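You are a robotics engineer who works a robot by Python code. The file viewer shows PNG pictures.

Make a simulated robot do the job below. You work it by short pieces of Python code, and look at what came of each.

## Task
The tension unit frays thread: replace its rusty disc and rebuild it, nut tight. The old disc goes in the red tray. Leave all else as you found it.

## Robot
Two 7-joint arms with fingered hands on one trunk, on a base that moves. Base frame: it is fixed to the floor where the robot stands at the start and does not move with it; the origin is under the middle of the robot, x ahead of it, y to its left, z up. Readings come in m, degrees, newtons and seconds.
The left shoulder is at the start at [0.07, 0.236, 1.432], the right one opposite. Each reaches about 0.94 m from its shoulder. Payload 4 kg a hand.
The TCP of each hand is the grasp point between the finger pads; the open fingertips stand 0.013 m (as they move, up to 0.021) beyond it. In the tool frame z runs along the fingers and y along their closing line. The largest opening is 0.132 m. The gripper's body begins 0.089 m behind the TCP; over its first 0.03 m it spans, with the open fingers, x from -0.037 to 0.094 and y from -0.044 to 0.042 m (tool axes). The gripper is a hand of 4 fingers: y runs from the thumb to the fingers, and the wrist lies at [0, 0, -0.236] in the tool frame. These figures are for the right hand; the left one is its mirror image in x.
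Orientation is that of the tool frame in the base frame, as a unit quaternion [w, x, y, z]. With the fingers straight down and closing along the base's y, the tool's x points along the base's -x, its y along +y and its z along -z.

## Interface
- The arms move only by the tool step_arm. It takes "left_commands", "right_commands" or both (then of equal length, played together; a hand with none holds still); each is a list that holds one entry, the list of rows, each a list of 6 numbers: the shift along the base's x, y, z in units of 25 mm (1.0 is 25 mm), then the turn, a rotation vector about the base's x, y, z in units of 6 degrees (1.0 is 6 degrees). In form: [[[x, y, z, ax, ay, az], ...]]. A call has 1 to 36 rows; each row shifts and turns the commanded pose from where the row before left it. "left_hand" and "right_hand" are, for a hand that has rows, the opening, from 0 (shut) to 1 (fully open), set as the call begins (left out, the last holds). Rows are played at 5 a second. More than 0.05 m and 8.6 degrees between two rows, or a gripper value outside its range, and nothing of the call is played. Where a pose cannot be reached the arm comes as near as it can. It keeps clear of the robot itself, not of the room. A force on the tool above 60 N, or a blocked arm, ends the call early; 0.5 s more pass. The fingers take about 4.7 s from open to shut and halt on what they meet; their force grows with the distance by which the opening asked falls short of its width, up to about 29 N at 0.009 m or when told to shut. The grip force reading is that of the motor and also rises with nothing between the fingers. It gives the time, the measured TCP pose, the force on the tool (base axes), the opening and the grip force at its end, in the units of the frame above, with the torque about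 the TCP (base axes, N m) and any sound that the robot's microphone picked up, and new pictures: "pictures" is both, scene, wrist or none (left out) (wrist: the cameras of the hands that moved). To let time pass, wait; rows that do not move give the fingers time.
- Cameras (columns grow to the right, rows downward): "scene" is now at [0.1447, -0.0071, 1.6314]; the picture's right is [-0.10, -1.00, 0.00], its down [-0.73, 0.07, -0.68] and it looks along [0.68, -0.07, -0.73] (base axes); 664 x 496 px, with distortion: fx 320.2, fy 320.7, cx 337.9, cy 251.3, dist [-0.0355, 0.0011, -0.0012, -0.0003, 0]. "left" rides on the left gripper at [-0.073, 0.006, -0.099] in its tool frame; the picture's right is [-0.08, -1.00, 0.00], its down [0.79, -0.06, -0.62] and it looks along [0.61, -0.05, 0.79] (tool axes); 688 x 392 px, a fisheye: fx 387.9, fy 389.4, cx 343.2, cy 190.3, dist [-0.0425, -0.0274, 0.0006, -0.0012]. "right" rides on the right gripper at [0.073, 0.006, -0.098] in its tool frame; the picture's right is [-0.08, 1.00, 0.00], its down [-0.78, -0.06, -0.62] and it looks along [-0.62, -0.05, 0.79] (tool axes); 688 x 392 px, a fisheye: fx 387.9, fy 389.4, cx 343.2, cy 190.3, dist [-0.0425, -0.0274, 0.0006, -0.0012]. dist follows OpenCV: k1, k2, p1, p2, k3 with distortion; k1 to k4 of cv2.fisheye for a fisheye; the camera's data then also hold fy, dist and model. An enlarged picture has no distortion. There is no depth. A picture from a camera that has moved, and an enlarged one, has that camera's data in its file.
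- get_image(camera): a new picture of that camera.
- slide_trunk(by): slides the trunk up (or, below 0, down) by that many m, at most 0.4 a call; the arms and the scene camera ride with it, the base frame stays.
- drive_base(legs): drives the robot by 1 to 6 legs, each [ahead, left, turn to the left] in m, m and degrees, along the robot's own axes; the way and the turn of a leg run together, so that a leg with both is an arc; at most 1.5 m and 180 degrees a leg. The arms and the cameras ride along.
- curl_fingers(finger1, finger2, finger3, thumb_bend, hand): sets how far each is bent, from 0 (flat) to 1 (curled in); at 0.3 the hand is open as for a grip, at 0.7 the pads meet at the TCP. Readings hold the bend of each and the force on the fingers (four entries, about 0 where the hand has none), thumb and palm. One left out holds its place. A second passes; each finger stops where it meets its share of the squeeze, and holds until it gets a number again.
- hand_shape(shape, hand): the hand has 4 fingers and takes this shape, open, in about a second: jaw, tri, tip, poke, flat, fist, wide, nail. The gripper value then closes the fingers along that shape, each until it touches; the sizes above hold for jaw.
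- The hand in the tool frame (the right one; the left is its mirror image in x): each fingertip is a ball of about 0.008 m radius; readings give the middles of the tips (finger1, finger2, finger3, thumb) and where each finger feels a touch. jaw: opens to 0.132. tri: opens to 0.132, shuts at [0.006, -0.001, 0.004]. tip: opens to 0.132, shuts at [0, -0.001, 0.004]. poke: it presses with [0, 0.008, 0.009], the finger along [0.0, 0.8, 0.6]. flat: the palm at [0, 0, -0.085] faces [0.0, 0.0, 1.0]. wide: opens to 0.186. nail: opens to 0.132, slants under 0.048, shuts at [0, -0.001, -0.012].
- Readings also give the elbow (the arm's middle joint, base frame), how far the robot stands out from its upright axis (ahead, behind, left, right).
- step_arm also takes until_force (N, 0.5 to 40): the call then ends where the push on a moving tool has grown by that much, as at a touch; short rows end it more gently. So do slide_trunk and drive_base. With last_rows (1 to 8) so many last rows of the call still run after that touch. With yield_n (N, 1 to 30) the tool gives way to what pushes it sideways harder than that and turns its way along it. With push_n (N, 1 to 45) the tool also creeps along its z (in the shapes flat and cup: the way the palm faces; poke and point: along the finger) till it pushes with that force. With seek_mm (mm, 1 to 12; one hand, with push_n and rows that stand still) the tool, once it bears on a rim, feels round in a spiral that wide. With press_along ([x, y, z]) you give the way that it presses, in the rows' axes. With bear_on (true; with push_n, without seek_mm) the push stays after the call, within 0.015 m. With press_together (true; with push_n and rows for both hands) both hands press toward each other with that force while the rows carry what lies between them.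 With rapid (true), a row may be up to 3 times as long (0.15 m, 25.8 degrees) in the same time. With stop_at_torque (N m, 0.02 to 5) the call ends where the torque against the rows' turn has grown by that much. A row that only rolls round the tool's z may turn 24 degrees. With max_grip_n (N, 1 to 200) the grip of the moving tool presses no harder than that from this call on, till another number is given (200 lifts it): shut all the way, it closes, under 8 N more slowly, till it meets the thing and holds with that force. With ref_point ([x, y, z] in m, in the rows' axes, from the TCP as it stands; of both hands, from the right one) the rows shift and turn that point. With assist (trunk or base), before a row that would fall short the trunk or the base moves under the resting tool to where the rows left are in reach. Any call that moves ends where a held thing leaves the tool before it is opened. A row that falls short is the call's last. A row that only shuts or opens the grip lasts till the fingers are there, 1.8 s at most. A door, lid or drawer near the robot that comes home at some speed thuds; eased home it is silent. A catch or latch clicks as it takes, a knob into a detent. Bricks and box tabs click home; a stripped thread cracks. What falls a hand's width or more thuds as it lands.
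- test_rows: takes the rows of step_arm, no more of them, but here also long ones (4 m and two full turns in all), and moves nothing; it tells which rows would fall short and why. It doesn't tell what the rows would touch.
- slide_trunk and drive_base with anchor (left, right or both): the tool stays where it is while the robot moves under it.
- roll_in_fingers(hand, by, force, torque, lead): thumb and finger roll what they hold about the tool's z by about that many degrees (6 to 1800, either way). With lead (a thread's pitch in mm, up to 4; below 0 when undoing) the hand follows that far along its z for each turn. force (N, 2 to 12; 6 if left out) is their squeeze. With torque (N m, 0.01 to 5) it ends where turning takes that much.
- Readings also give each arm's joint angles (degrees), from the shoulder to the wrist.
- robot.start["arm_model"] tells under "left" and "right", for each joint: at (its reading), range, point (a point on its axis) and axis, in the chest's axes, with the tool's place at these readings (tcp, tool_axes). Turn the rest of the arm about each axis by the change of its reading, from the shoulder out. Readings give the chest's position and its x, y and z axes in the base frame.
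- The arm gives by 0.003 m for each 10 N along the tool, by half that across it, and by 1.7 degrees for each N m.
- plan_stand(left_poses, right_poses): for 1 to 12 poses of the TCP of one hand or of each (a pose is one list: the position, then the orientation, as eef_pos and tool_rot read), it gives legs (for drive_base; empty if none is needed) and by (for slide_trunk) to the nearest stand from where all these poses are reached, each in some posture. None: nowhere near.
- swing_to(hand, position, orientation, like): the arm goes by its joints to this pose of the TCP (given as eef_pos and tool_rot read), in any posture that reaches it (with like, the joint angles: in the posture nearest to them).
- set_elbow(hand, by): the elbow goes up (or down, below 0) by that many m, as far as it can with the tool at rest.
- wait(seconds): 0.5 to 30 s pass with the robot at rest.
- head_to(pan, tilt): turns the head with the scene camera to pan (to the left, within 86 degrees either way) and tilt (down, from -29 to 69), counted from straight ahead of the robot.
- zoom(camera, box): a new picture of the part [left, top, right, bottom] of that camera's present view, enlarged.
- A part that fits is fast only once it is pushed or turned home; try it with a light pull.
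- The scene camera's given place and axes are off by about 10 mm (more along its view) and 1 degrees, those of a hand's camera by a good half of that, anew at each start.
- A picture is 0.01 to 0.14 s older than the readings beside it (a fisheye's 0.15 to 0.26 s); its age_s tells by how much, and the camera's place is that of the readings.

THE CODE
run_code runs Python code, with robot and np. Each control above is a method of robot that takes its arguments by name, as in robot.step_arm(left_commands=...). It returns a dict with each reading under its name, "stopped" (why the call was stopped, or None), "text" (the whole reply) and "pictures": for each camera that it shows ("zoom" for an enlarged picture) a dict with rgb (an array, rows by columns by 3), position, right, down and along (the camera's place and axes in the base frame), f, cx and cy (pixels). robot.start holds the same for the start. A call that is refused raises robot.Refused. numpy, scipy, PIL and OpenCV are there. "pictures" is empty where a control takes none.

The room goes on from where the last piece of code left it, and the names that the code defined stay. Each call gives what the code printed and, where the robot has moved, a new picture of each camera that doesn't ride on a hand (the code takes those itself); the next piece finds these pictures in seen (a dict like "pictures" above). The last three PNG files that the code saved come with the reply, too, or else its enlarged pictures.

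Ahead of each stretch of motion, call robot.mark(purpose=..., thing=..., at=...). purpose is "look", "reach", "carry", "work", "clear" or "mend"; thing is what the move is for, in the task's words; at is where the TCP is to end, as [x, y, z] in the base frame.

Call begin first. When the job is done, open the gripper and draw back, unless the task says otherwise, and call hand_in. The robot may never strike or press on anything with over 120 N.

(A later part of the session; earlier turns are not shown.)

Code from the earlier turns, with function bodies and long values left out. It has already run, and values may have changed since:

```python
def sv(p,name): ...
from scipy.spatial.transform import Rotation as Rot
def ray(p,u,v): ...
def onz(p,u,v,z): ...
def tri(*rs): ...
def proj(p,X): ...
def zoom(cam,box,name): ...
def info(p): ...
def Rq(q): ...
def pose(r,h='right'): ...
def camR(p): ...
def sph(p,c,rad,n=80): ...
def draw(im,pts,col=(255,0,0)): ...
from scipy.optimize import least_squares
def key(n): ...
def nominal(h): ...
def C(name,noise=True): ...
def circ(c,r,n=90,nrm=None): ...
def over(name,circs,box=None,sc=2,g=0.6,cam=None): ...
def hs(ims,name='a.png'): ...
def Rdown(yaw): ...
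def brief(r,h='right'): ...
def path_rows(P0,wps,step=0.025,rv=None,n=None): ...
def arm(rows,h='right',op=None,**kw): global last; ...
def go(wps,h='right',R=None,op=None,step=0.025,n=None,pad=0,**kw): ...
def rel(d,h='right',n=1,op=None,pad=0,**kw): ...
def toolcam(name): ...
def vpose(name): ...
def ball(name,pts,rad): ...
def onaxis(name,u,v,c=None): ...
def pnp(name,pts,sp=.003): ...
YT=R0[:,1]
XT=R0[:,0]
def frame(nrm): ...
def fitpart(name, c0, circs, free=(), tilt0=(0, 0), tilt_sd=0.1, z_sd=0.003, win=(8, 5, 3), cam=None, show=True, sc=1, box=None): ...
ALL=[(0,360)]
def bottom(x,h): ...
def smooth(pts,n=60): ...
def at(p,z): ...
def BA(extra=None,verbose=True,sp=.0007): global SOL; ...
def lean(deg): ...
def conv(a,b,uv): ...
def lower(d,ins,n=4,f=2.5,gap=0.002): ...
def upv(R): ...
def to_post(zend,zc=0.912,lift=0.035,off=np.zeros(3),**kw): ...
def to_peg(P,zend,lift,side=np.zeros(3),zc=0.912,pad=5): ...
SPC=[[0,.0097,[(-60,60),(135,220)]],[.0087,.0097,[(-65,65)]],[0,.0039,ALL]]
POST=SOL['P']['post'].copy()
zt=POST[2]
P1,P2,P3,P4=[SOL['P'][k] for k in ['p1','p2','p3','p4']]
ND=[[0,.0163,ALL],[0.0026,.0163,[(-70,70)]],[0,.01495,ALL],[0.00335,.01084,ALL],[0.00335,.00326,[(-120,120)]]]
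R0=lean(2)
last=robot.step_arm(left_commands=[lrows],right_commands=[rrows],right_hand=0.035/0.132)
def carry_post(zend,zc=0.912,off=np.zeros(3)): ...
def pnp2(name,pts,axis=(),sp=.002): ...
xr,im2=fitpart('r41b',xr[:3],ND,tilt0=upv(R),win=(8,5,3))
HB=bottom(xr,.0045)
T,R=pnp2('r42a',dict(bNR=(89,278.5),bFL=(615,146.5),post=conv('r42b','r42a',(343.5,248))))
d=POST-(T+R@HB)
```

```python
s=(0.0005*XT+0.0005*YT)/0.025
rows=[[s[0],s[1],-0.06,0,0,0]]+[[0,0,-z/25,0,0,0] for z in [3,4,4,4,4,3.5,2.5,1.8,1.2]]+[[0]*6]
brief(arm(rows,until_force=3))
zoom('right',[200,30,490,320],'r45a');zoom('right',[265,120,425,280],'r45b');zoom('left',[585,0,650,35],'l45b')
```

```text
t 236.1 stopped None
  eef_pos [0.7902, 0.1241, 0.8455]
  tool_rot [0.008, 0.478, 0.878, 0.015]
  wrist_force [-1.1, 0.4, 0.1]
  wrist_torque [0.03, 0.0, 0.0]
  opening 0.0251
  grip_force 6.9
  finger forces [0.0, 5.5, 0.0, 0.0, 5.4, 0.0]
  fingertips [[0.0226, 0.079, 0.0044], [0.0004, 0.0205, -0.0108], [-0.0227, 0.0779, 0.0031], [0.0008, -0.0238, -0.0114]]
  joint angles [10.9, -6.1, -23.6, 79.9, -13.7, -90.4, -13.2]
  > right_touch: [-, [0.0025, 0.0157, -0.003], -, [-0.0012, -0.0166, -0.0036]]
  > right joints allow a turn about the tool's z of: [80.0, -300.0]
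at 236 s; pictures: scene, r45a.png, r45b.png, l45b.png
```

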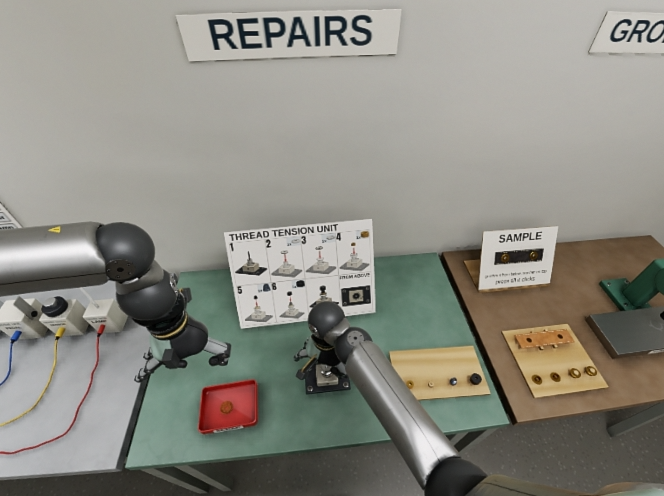

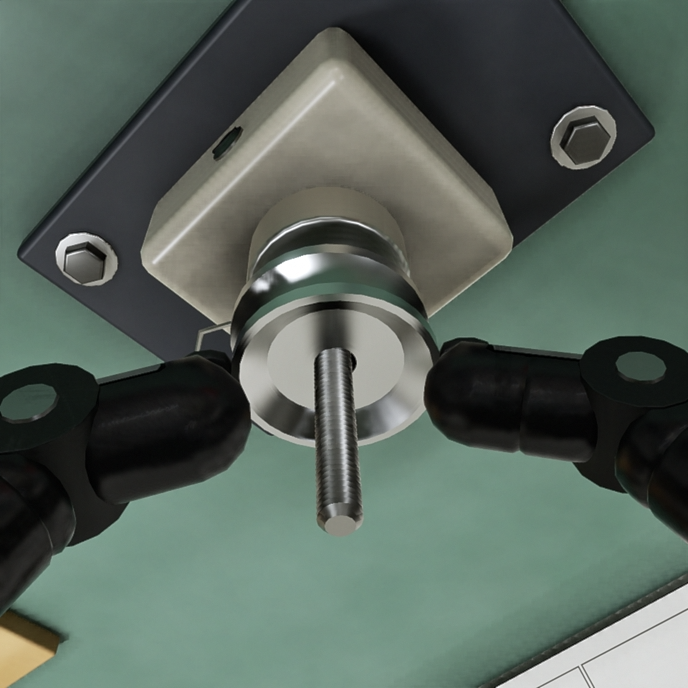

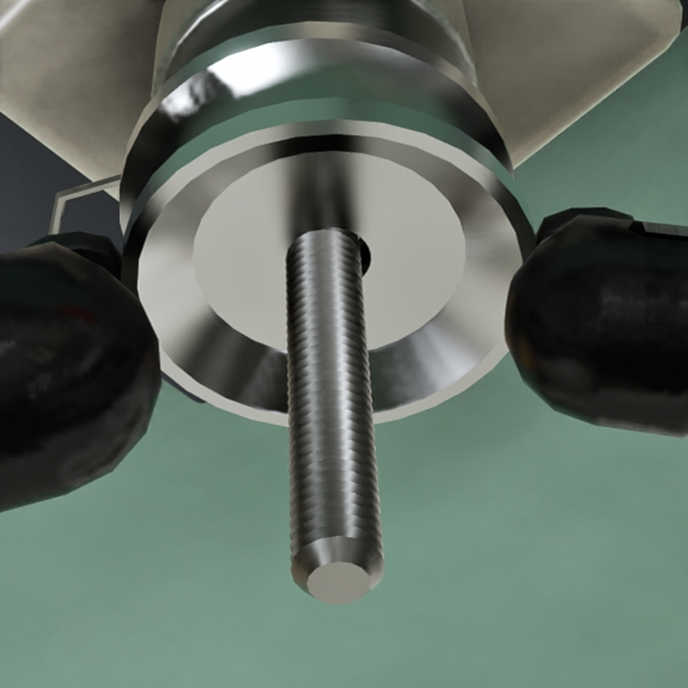

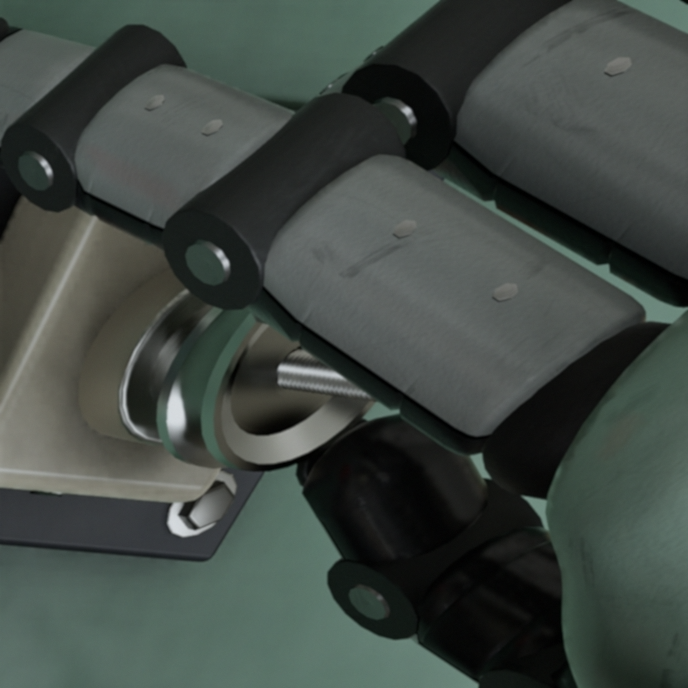

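```python
rel([0,0,-0.0018],n=2,until_force=2.5)
robot.mark(purpose='clear',thing='new disc',at=[POST[0],POST[1],0.90])
arm([[0]*6],op=0.035)
zoom('right',[265,120,425,280],'r46b')
def leave_post(P,zend,zc=0.912,zfree=0.893,off=np.zeros(3),**kw):
    T,R=pose(last);E=at(P+off,zend);A=at(T,max(zfree,T[2]+0.012))
    return go([A]+smooth([A,at(T,zc),at(T+(E-T)*0.5,zc),at(E,zend+0.02),E]),R=R0,step=0.03,pad=4,**kw)
robot.mark(purpose='reach',thing='spacer',at=[P1[0],P1[1],0.797])
brief(leave_post(P1,0.818,off=0.0008*YT))
zoom('right',[285,80,405,200],'r47b');zoom('left',[585,0,650,35],'l47b');zoom('scene',[300,352,356,396],'s47')
```

```text
t 242.4 stopped None
  eef_pos [0.6753, -0.0631, 0.818]
  tool_rot [0.009, 0.482, 0.876, 0.013]
  wrist_force [-0.2, 0.3, -0.6]
  wrist_torque [0.0, -0.01, 0.0]
  opening 0.0346
  grip_force 0.1
  finger forces [0.0, 0.0, 0.0, 0.0, 0.0, 0.1]
  fingertips [[0.0234, 0.1009, -0.0099], [-0.0001, 0.025, -0.0104], [-0.0232, 0.1016, -0.0122], [0.0007, -0.0274, -0.0123]]
  joint angles [-4.3, -1.5, 5.3, 94.8, -20.8, -89.0, -35.5]
  > right joints allow a turn about the tool's z of: [220.0, -200.0]
at 242 s; pictures: scene, r47b.png, l47b.png, s47.png
```

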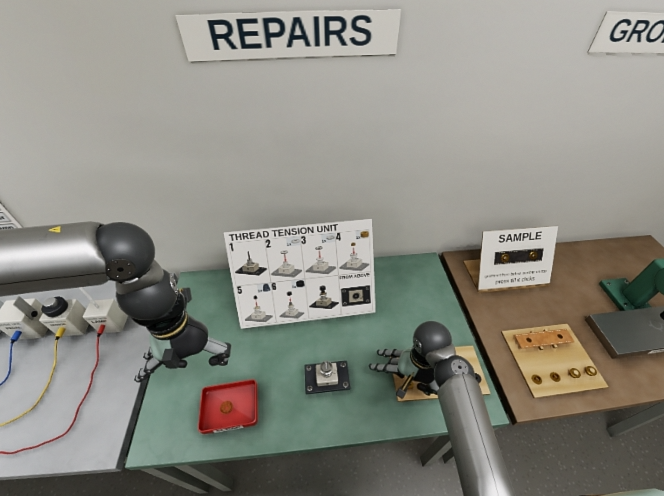

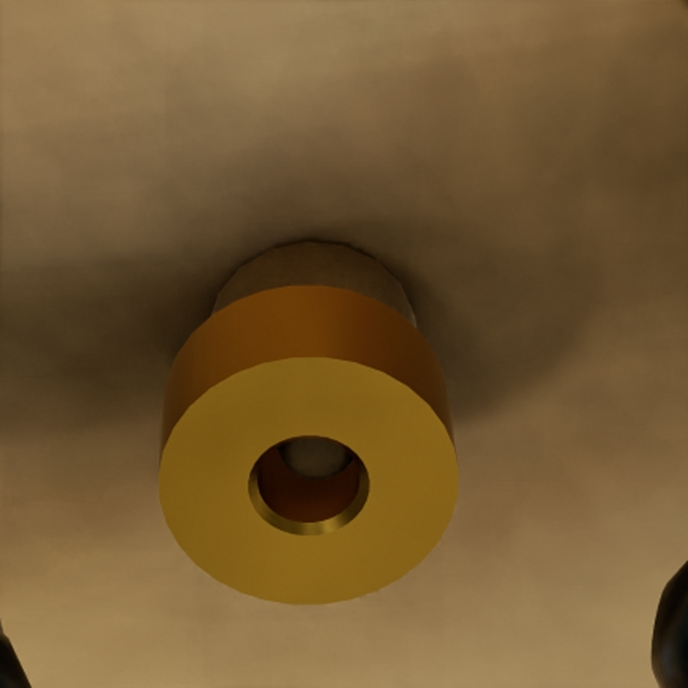

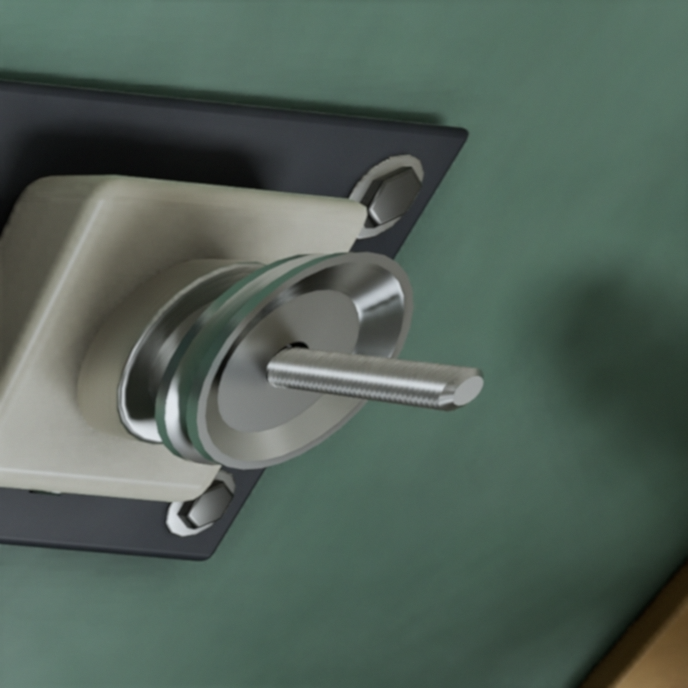

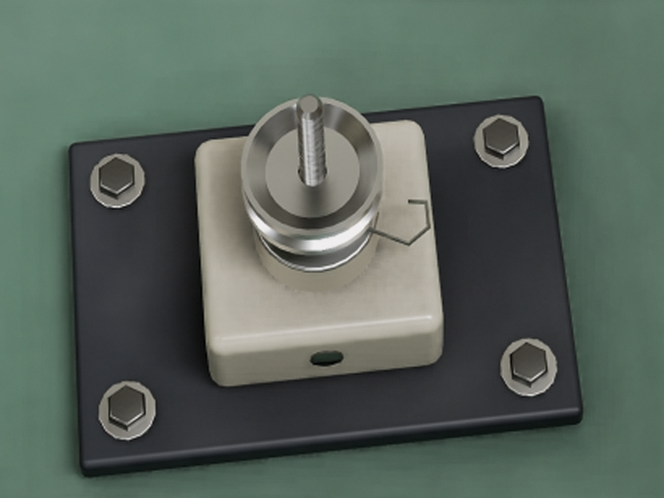

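```python
def pnpw(name,pts,sp=.002):
    k=key(name)
    def f(x):
        SOL['N'][k]=x;p=C(name)
        return np.r_[np.ravel([proj(p,SOL['P'][n])-uv for n,uv in pts.items()]),x/np.array([sp]*3+[.002]*3)]
    s=least_squares(f,np.zeros(6),x_scale=.001);print('res',f(s.x)[:-6].round(1))
pnpw('l47b',dict(bFR=(398,195),bNR=(210,506),post=(469,390)))
pnpw('s47',dict(bNR=(529,360.5),bFR=(501,134),bFL=(116.5,174.5),bNL=(126,404.5),post=(309,105)))
NDW=[[0,.0163,ALL],[0,.01495,ALL],[-0.00335,.01084,ALL]]
x1,im1=fitpart('l47b',at(POST,zt-.032),NDW,cam=C('l47b'),tilt0=tuple(-0.09*XT[:2]),win=(10,6,4,3),sc=2,box=[130,220,500,500])
x2,im2=fitpart('s47',x1[:3],NDW,cam=C('s47'),tilt0=x1[3:5],win=(3,2),z_sd=1e-4,sc=3,box=[220,80,400,280])
print(x1[:3]-POST,x2[:3]-POST);hs([im1,im2])
```

```text
res [-0.5  0.8  0.2 -0.7  0.3 -0.1]
res [-0.4  0.1  0.4  0.5 -0.3  0.1  0.3 -0.   0.  -0.7]
l47b c mm [790.33 124.43 850.76] tilt deg [ 0.2 -0.2] free [] med px 0.27
s47 c mm [789.79 123.96 850.76] tilt deg [1.5 5.2] free [] med px 0.68
[ 0.0008  0.0011 -0.0317] [ 0.0003  0.0006 -0.0317]
at 242 s; pictures: a.png
```

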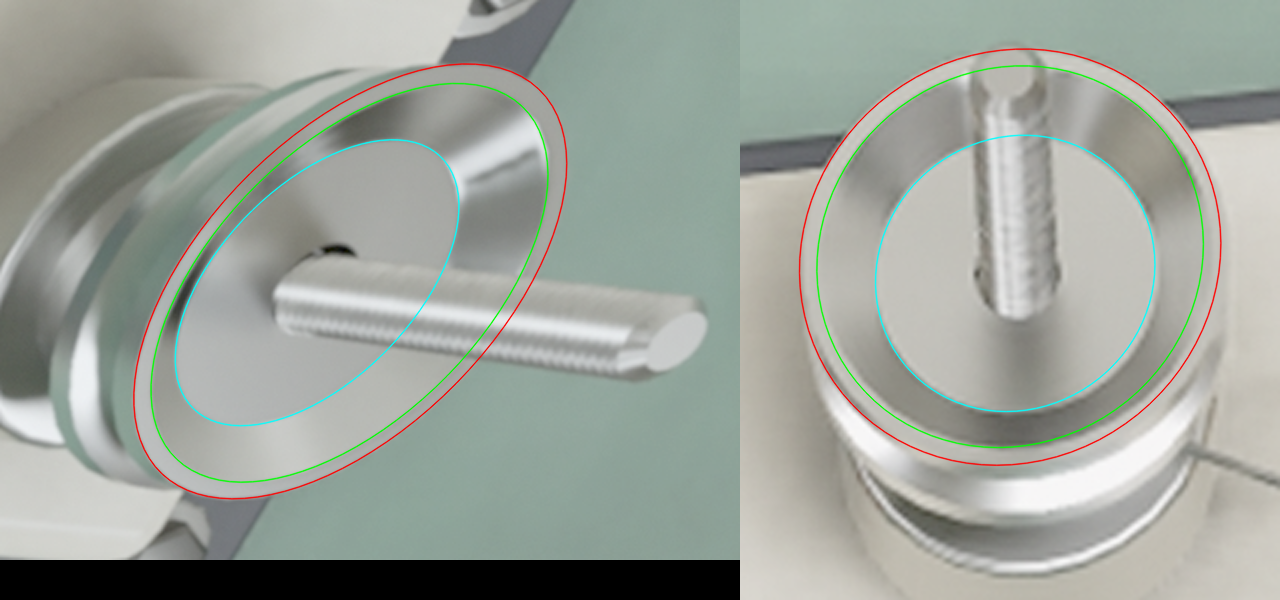

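```python
T,R=vpose('r47b')
SPC2=[[0,.0097,ALL],[.0087,.0097,[(-65,65)]],[0,.0039,ALL]]
xs,im1=fitpart('r47b',onz(toolcam('r47b'),309,485,0.0105),SPC2,tilt0=upv(R),tilt_sd=1e-4);print(T+R@xs[:3]-P1)
R0=lean(0.5)
d=R@xs[:3]-R0@np.array([0,-0.0004,-0.0101]);print(d)
brief(arm(path_rows(np.zeros(3),[[d[0],d[1],d[2]*0.5],d],n=5,rv=Rot.from_matrix(R0@R.T).as_rotvec())+[[0]*6]*2,op=0.025))
zoom('right',[275,130,415,270],'r48b');T,R=vpose('r48b')
xs,im2=fitpart('r48b',[0,-0.0004,-0.0101],SPC2,tilt0=upv(R),tilt_sd=1e-4,win=(22,12,6,3));hs([im1,im2])
```

```text
r47b c mm [-0.23 -1.92  8.96] tilt deg [ 0.2 -1.7] free [] med px 0.48
[ 0.0006 -0.0005  0.0049]
[-0.0008 -0.0008 -0.0191]
t 244.1 stopped None
  eef_pos [0.6749, -0.0654, 0.7982]
  tool_rot [0.004, 0.481, 0.877, 0.007]
  wrist_force [-0.2, 0.1, 0.4]
  wrist_torque [-0.01, -0.01, -0.02]
  opening 0.0243
  grip_force 0.1
  finger forces [0.0, 0.1, 0.0, 0.0, 0.1, 0.0]
  fingertips [[0.0234, 0.0984, -0.0094], [0.0004, 0.0199, -0.0111], [-0.0232, 0.1016, -0.0122], [-0.0001, -0.0219, -0.012]]
  joint angles [-3.5, 0.1, 3.5, 90.9, -19.9, -86.5, -34.5]
  > right joints allow a turn about the tool's z of: [180.0, -230.0]
r48b c mm [ 0.6  -0.18 -9.87] tilt deg [ 0. -1.] free [] med px 0.25
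at 244 s; pictures: scene, r48b.png, a.png
```

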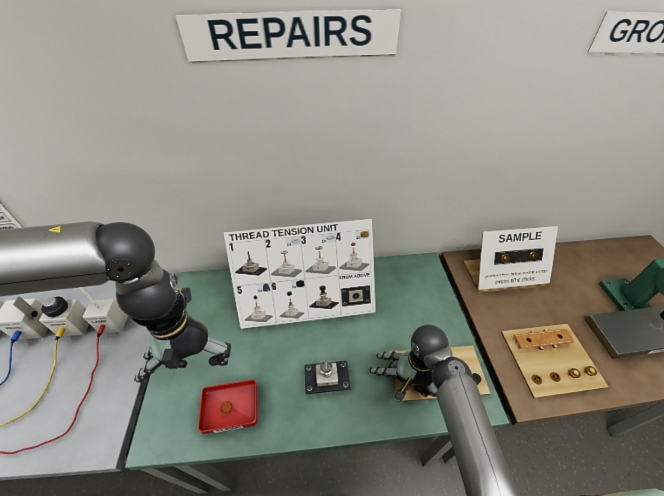

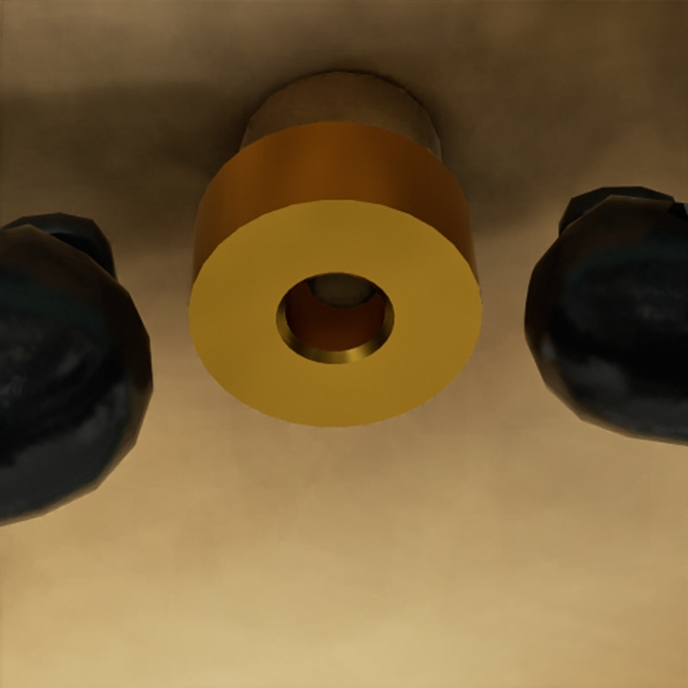

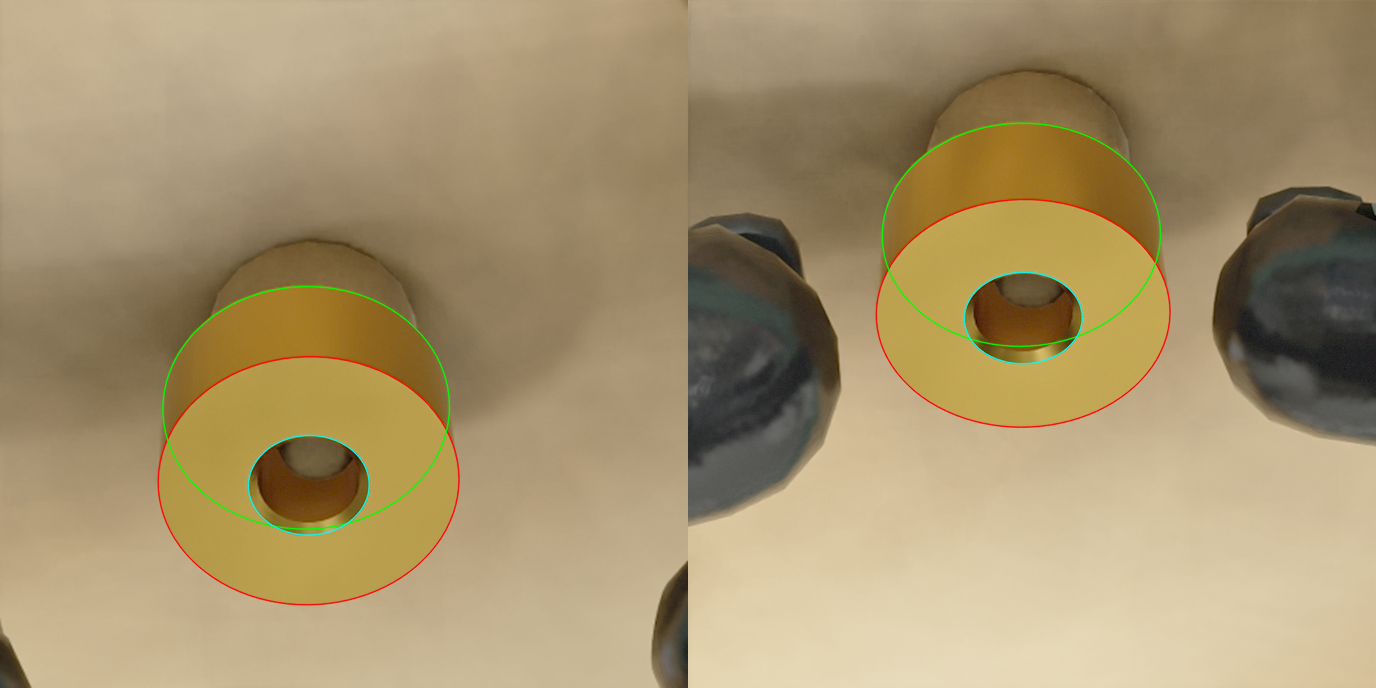

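```python
brief(arm([[0]*6]*5,op=0,max_grip_n=10))
zoom('right',[275,130,415,270],'r49b');T,R=vpose('r49b')
xs,im2=fitpart('r49b',xs[:3],SPC,tilt0=upv(R),win=(12,6,3));hs([im2])
```

```text
t 246.1 stopped None
  eef_pos [0.674, -0.065, 0.7999]
  tool_rot [0.004, 0.48, 0.877, 0.007]
  wrist_force [1.2, -0.2, 2.0]
  wrist_torque [0.01, -0.02, -0.03]
  opening 0.0123
  grip_force 10.2
  finger forces [0.0, 8.8, 0.0, 0.0, 7.6, 0.1]
  fingertips [[0.0233, 0.0854, 0.0006], [-0.0002, 0.0136, -0.0109], [-0.0236, 0.0846, 0.0001], [0.0007, -0.0177, -0.0126]]
  joint angles [-3.5, 0.1, 3.5, 91.1, -19.9, -86.6, -34.5]
  > right_touch: [-, [-0.0003, 0.0089, -0.0055], -, [0.0004, -0.0106, -0.0053]]
  > right joints allow a turn about the tool's z of: [180.0, -230.0]
r49b c mm [ 0.86 -0.84 -9.27] tilt deg [ 0.6 -1.1] free [] med px 0.25
at 246 s; pictures: scene, r49b.png, a.png
```

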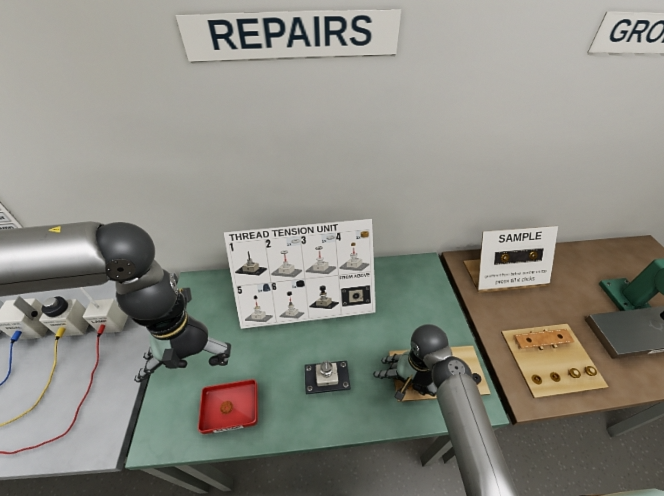

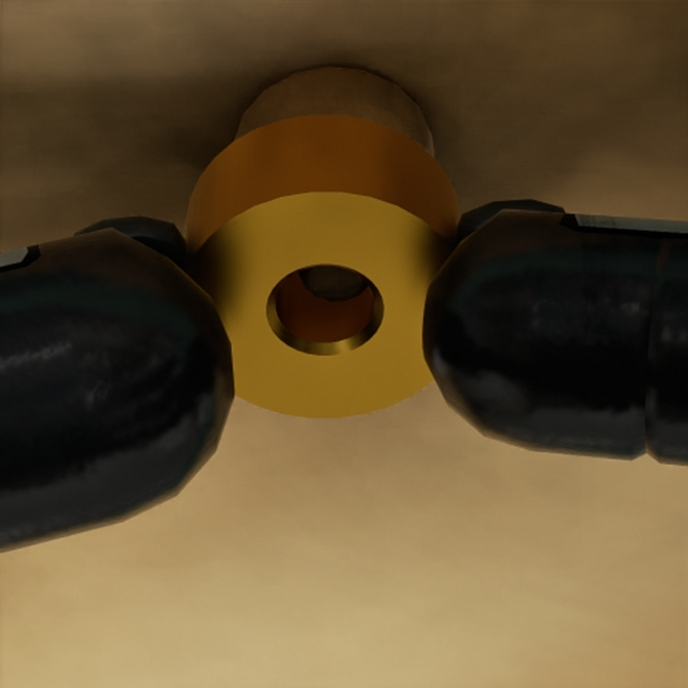

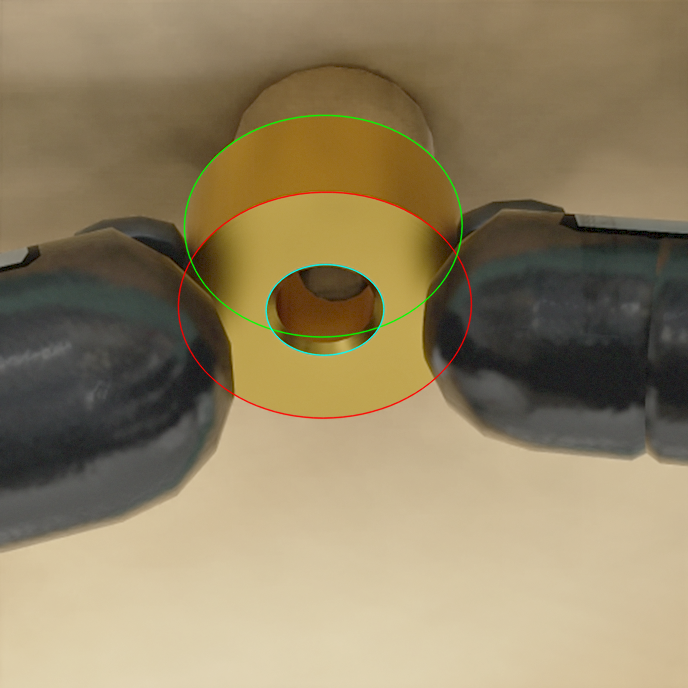

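```python
robot.mark(purpose='carry',thing='spacer',at=[POST[0],POST[1],0.848])
brief(carry_post(0.904,zc=0.918,off=0.0005*YT-0.001*XT))
zoom('right',[220,15,460,255],'r50a');zoom('right',[275,115,415,255],'r50b');zoom('left',[585,0,660,40],'l50b')
```

```text
t 250.2 stopped None
  eef_pos [0.7876, 0.1222, 0.9031]
  tool_rot [0.004, 0.481, 0.877, 0.005]
  wrist_force [0.3, -0.1, -0.4]
  wrist_torque [0.01, -0.02, -0.02]
  opening 0.0117
  grip_force 9.8
  finger forces [0.0, 7.8, 0.1, 0.0, 7.9, 0.0]
  fingertips [[0.0224, 0.0861, 0.0001], [-0.0002, 0.0136, -0.0109], [-0.0236, 0.0846, 0.0001], [0.0007, -0.0177, -0.0126]]
  joint angles [10.8, -7.7, -22.3, 88.3, -14.8, -100.7, -13.0]
  > right_touch: [-, [0.0001, 0.0083, -0.0049], -, [0.0, -0.0102, -0.0049]]
  > right joints allow a turn about the tool's z of: [250.0, 0.0]
at 250 s; pictures: scene, r50a.png, r50b.png, l50b.png
```

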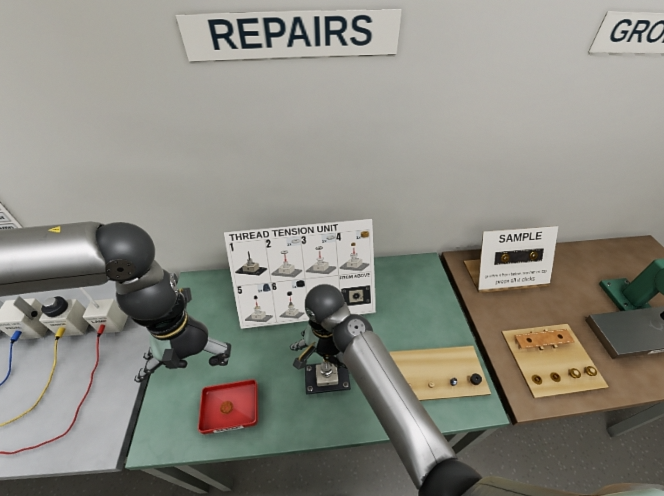

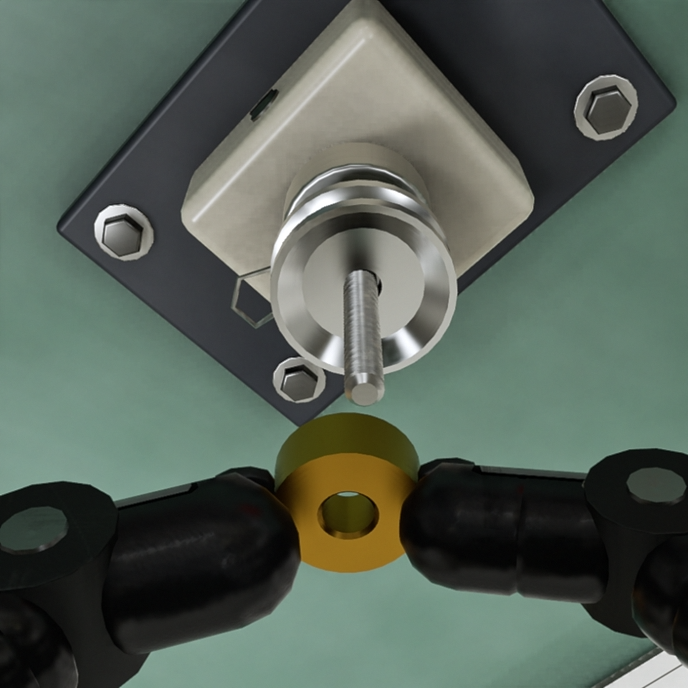

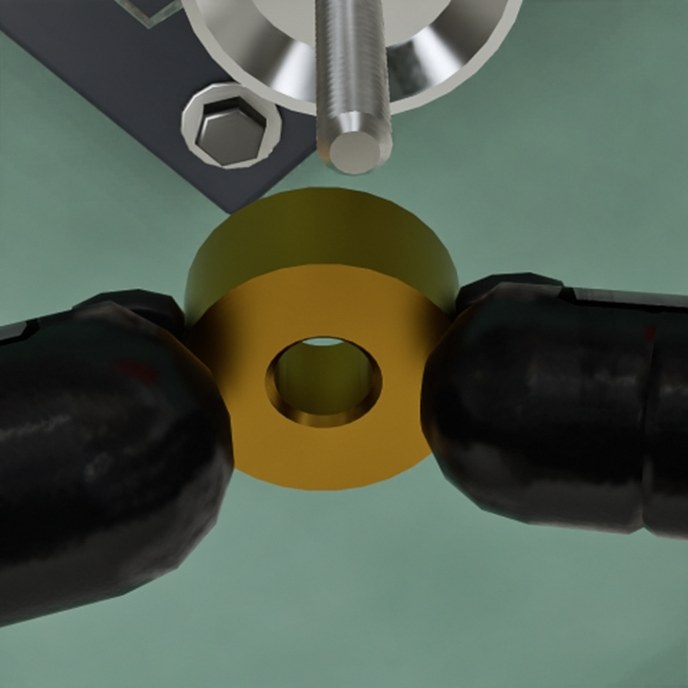

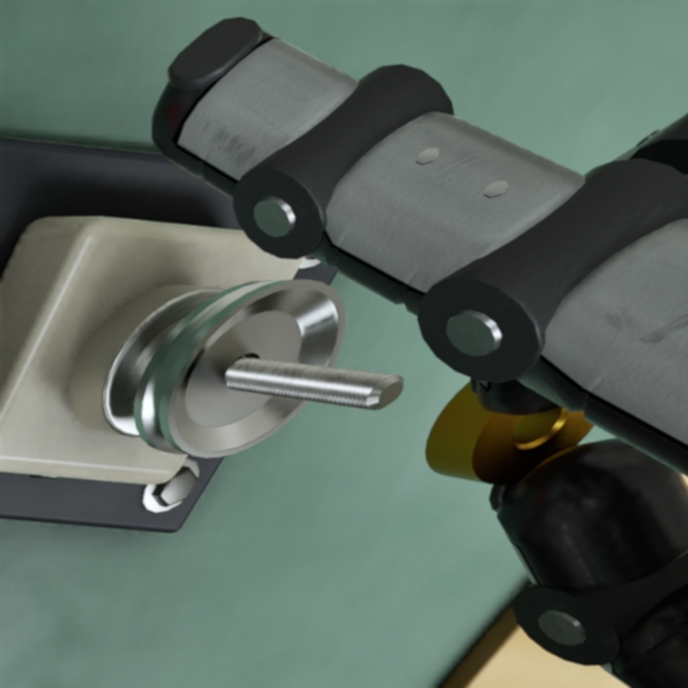

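```python
T,R=pnp2('r50a',dict(bNR=(121.5,237.5),bFL=(610,111),bFR=conv('r50b','r50a',(230.5,137)),post=conv('r50b','r50a',(355,152.5))))
xs,im2=fitpart('r50b',xs[:3],SPC,tilt0=upv(R),win=(10,6,3));HB=bottom(xs,.0087)
d=POST-(T+R@HB);print(d,R.T@d,np.degrees(upv(R)))
pnpw('l50b',dict(post=(390.5,392),bNR=(177,487)))
hs([over('l50b',[(POST,.002),(T+R@xs[:3],.0097),(T+R@HB,.0097),(T+R@xs[:3],.0039)],sc=3,box=[340,320,640,520])],'c.png')
brief(arm(path_rows(np.zeros(3),[[d[0],d[1],d[2]*0.6],d+[0,0,0.0015]],n=5)+[[0]*6]*2))
zoom('right',[220,15,460,255],'r51a');zoom('right',[275,115,415,255],'r51b')
```

```text
pnp [-0.0007 -0.0003 -0.0006  0.0003  0.0003 -0.0005] res [ 0.1 -0.5 -0.2  0.1  0.   0.2  0.   0.2]
TCP [0.7884 0.1221 0.9024]
r50b c mm [ 0.76 -0.94 -8.82] tilt deg [ 0.6 -0.8] free [] med px 0.26
[ 0.0025  0.0011 -0.02  ] [-0.0004  0.0024  0.02  ] [ 0.1369 -0.684 ]
res [-0.2  0.1  0.3 -0.1]
t 251.7 stopped None
  eef_pos [0.792, 0.1227, 0.8853]
  tool_rot [0.004, 0.481, 0.877, 0.005]
  wrist_force [-0.1, 1.0, -1.0]
  wrist_torque [-0.01, 0.01, -0.01]
  opening 0.0117
  grip_force 9.8
  finger forces [0.0, 7.8, 0.1, 0.0, 7.9, 0.1]
  fingertips [[0.0224, 0.0861, 0.0001], [-0.0002, 0.0136, -0.0109], [-0.0236, 0.0846, 0.0001], [0.0007, -0.0177, -0.0126]]
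  joint angles [11.4, -7.2, -23.0, 84.9, -14.5, -97.5, -12.5]
  > right_touch: [-, [0.0009, 0.0084, -0.0044], -, [-0.0003, -0.0114, -0.0046]]
  > right joints allow a turn about the tool's z of: [260.0, -20.0]
at 252 s; pictures: scene, c.png, r51a.png, r51b.png
```

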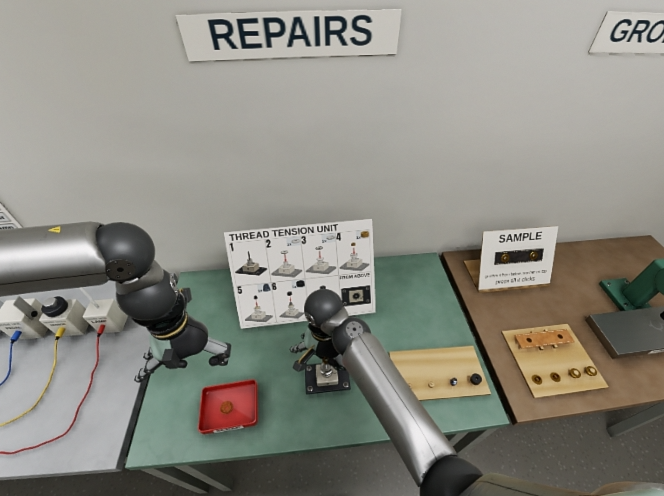

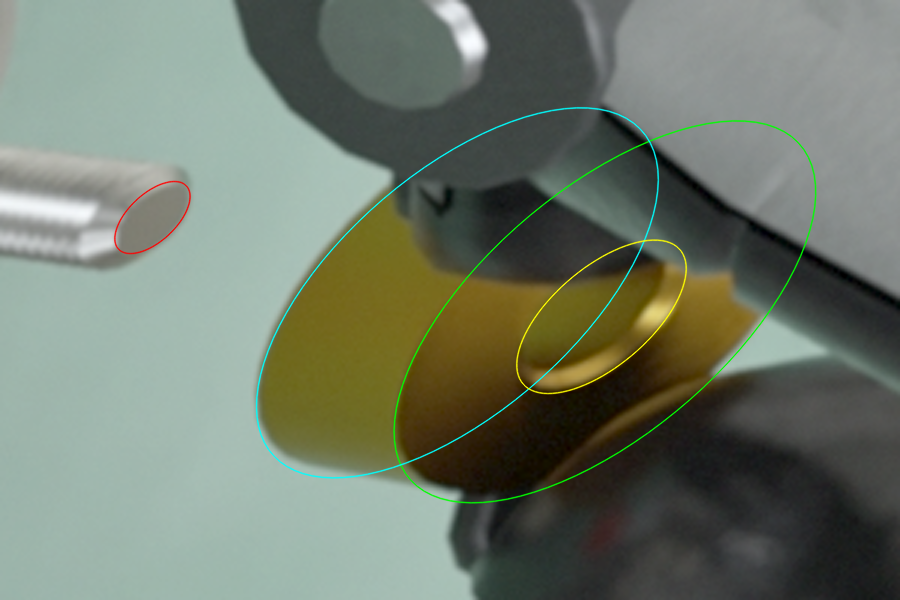

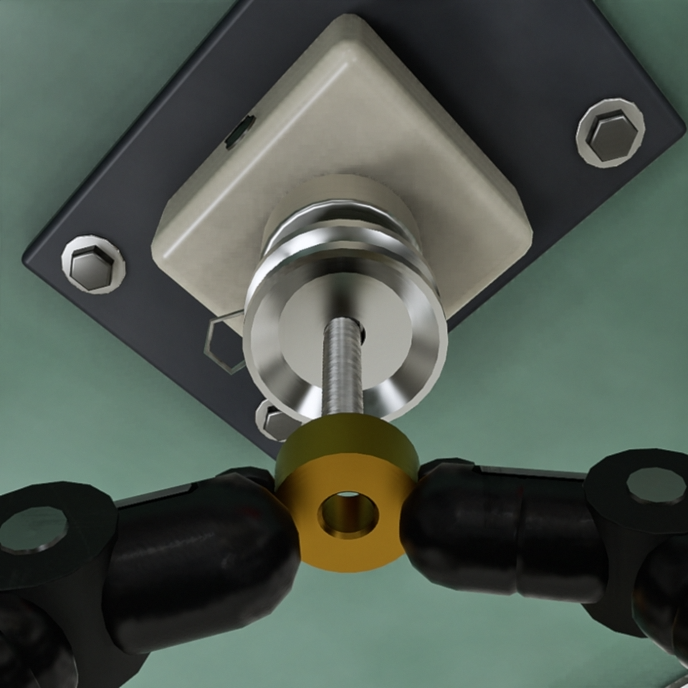

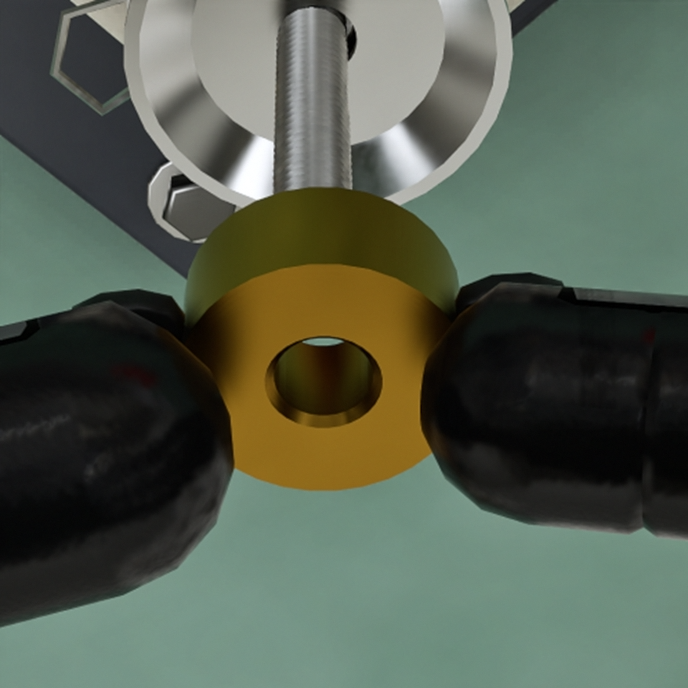

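```python
NDP=[[0,.0163,[(-150,150)]],[0,.01495,[(-150,150)]],[0.00335,.01084,[(-150,150)]]]
T0,Rr=vpose('r50a');x,im=fitpart('r50a',Rr.T@(at(POST,zt-.0327)-T0),NDP,tilt0=upv(Rr),tilt_sd=1e-4,win=(4,3,2));DW=T0+Rr@x[:3];print(DW-POST)
T,R=pnp2('r51a',dict(bNR=(91,270.5),bFL=(614.5,137.5)),[('r51b',313,170)])
x,im2=fitpart('r51a',R.T@(DW-T),NDP,tilt0=upv(R),tilt_sd=1e-4,win=(4,3,2));print(DW-R@x[:3])
d=POST-(T+R@HB);print(d,R.T@d)
zoom('left',[585,0,660,40],'l51b');SOL['N']['l51']=SOL['N']['l50']
hs([im,im2,over('l51b',[(POST,.002),(T+R@xs[:3],.0097),(T+R@HB,.0097),(T+R@xs[:3],.0039),(DW,.0163)],sc=2.5,box=[140,260,540,520])],'c.png')
```

```text
r50a c mm [ 0.77  1.3  51.85] tilt deg [ 0.1 -0.7] free [] med px 0.2
[ 0.0002  0.0004 -0.0319]
pnp [ 0.     -0.0007 -0.002  -0.0007  0.0014 -0.    ] res [-0.3  0.  -0.6 -0.  -0.2]
TCP [0.7916 0.1231 0.8838]
r51a c mm [ 1.65 -1.64 33.19] tilt deg [ 0.1 -0.7] free [] med px 0.22
[0.7916 0.123  0.8838]
[-0.0007  0.     -0.0014] [ 0.0004 -0.0006  0.0014]
at 252 s; pictures: l51b.png
```

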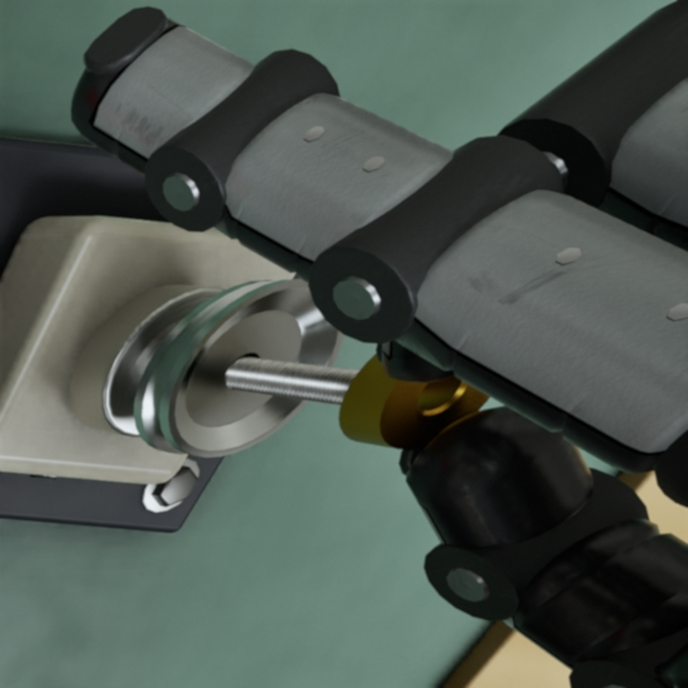

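```python
rows=[[-0.0006/0.025,0,0,0,0,0]]+[[0,0,-z/25,0,0,0] for z in [0.6,1,1.2,1.4,1.8,2.5,3,4,4,4,4,3.5,2.5,1.8]]+[[0]*6]
brief(arm(rows,until_force=3))
zoom('right',[200,30,490,320],'r52a');zoom('right',[275,130,415,270],'r52b');zoom('left',[585,0,650,35],'l52b')
```

```text
t 253.2 stopped stopped in row 5 (right hand): the force on the tool changed by as much as was asked; the commanded pose now lies on the row's line, as far along as the tool got
  eef_pos [0.7917, 0.1235, 0.8817]
  tool_rot [0.004, 0.481, 0.877, 0.005]
  wrist_force [-0.3, 0.0, -0.8]
  wrist_torque [-0.01, 0.03, 0.01]
  opening 0.0117
  grip_force 9.6
  finger forces [0.0, 7.8, 0.0, 0.1, 8.2, 0.0]
  fingertips [[0.0238, 0.0859, -0.0002], [-0.0002, 0.0136, -0.0109], [-0.0236, 0.0846, 0.0001], [0.0007, -0.0177, -0.0126]]
  joint angles [11.3, -7.2, -23.1, 84.7, -14.5, -97.2, -12.4]
  > right_touch: [-, [-0.0005, 0.0078, -0.0041], -, [-0.0001, -0.0114, -0.0048]]
  > right joints allow a turn about the tool's z of: [190.0, -20.0]
  > stopped in row 5 (right hand): the force on the tool changed by as much as was asked; the commanded pose now lies on the row's line, as far along as the tool got
at 253 s; pictures: scene, r52a.png, r52b.png, l52b.png
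```

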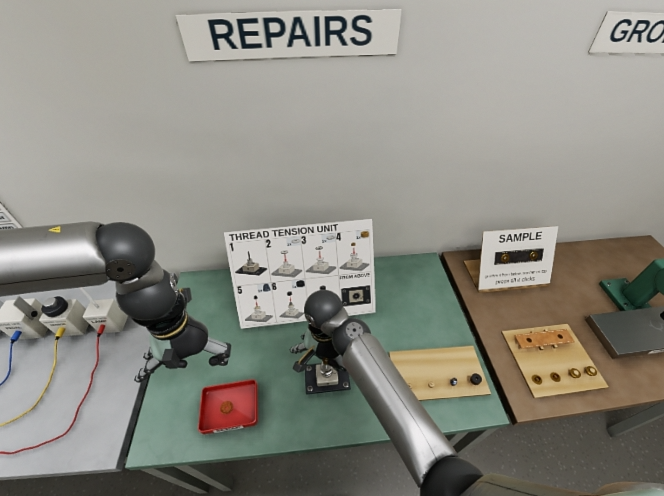

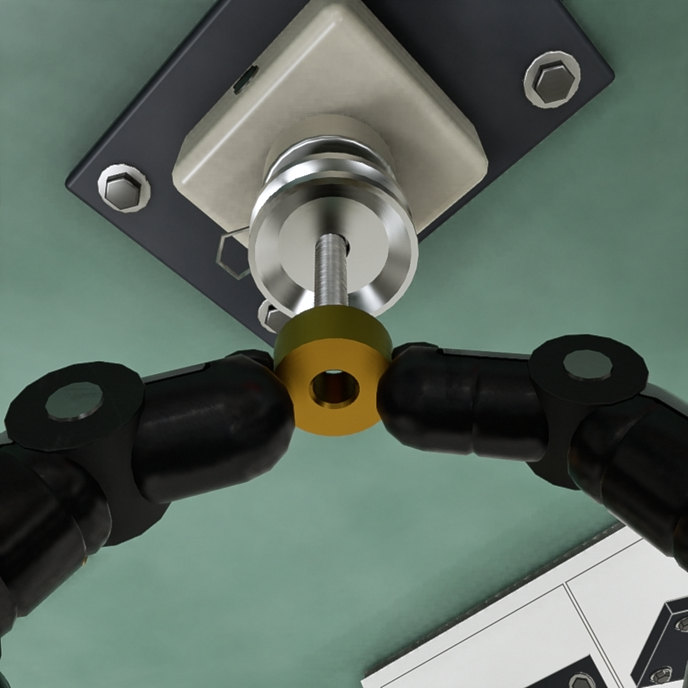

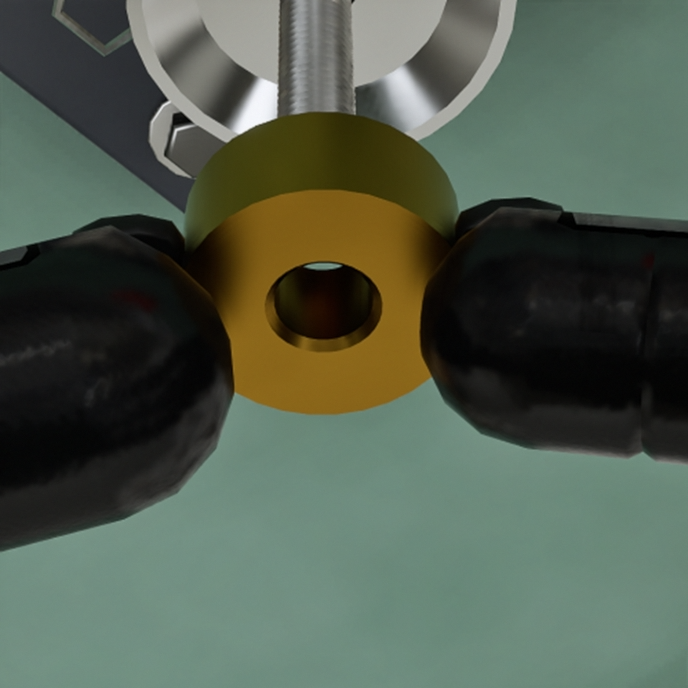

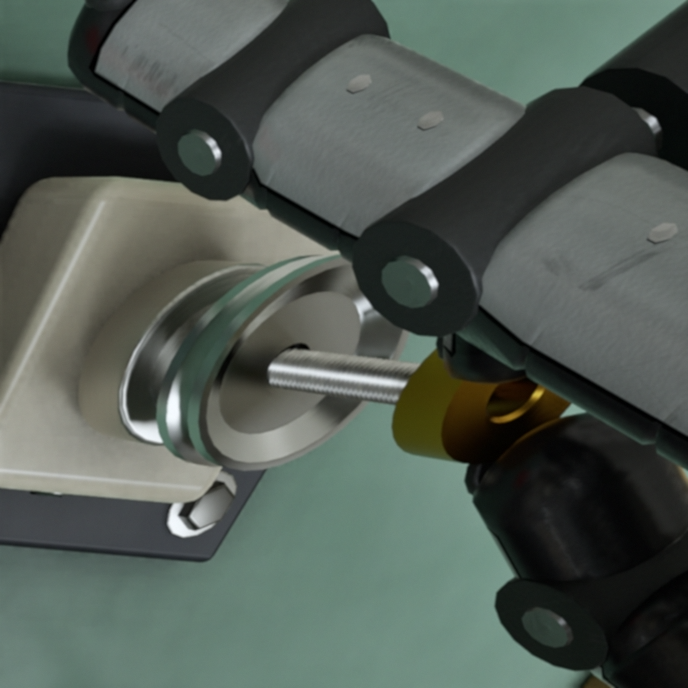

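```python
def via_disc(name,T=None):
    T_,R=vpose(name);T=T_ if T is None else T
    x,im=fitpart(name,R.T@(DW-T),[[0,.0163,[(-135,135)]],[0,.01495,[(-135,135)]],[0.00335,.01084,[(-140,140)]]],tilt0=upv(R),tilt_sd=1e-4,win=(5,4,3,2))
    return DW-R@x[:3],R,im
T,R=pnp2('r52a',dict(bNR=(122,193),bFL=(556,84)),[('r52b',317,100)])
zoom('right',[280,65,405,190],'r52c')
T2,R,im=via_disc('r52c',T);print(T2)
xs,im2=fitpart('r52b',xs[:3],SPC,tilt0=upv(R),win=(10,6,3));HB=bottom(xs,.0087)
for t in [T,T2]: d=POST-(t+R@HB);print(d,R.T@d)
SOL['N']['l52']=SOL['N']['l50'];T=T2
hs([im,over('l52b',[(POST,.002),(T+R@xs[:3],.0097),(T+R@HB,.0097),(T+R@xs[:3],.0039),(DW,.0163),(POST-[0,0,.02],.003)],sc=2.5,box=[170,260,600,520])],'d.png')
```

```text
pnp [ 0.0003 -0.0007 -0.0012 -0.0006  0.0009  0.0004] res [-0.1  0.2 -0.5 -0.2 -0.1]
TCP [0.791  0.1236 0.8818]
r52c c mm [ 0.94 -1.37 31.39] tilt deg [ 0.2 -0.7] free [] med px 0.25
[0.791  0.1235 0.882 ]
r52b c mm [ 0.81 -0.94 -8.88] tilt deg [ 1.1 -1. ] free [] med px 0.24
[-0.0001 -0.0005  0.0006] [-0.0004 -0.0003 -0.0006]
[-0.     -0.0004  0.0004] [-0.0003 -0.0002 -0.0004]
at 253 s; pictures: r52c.png, d.png
```

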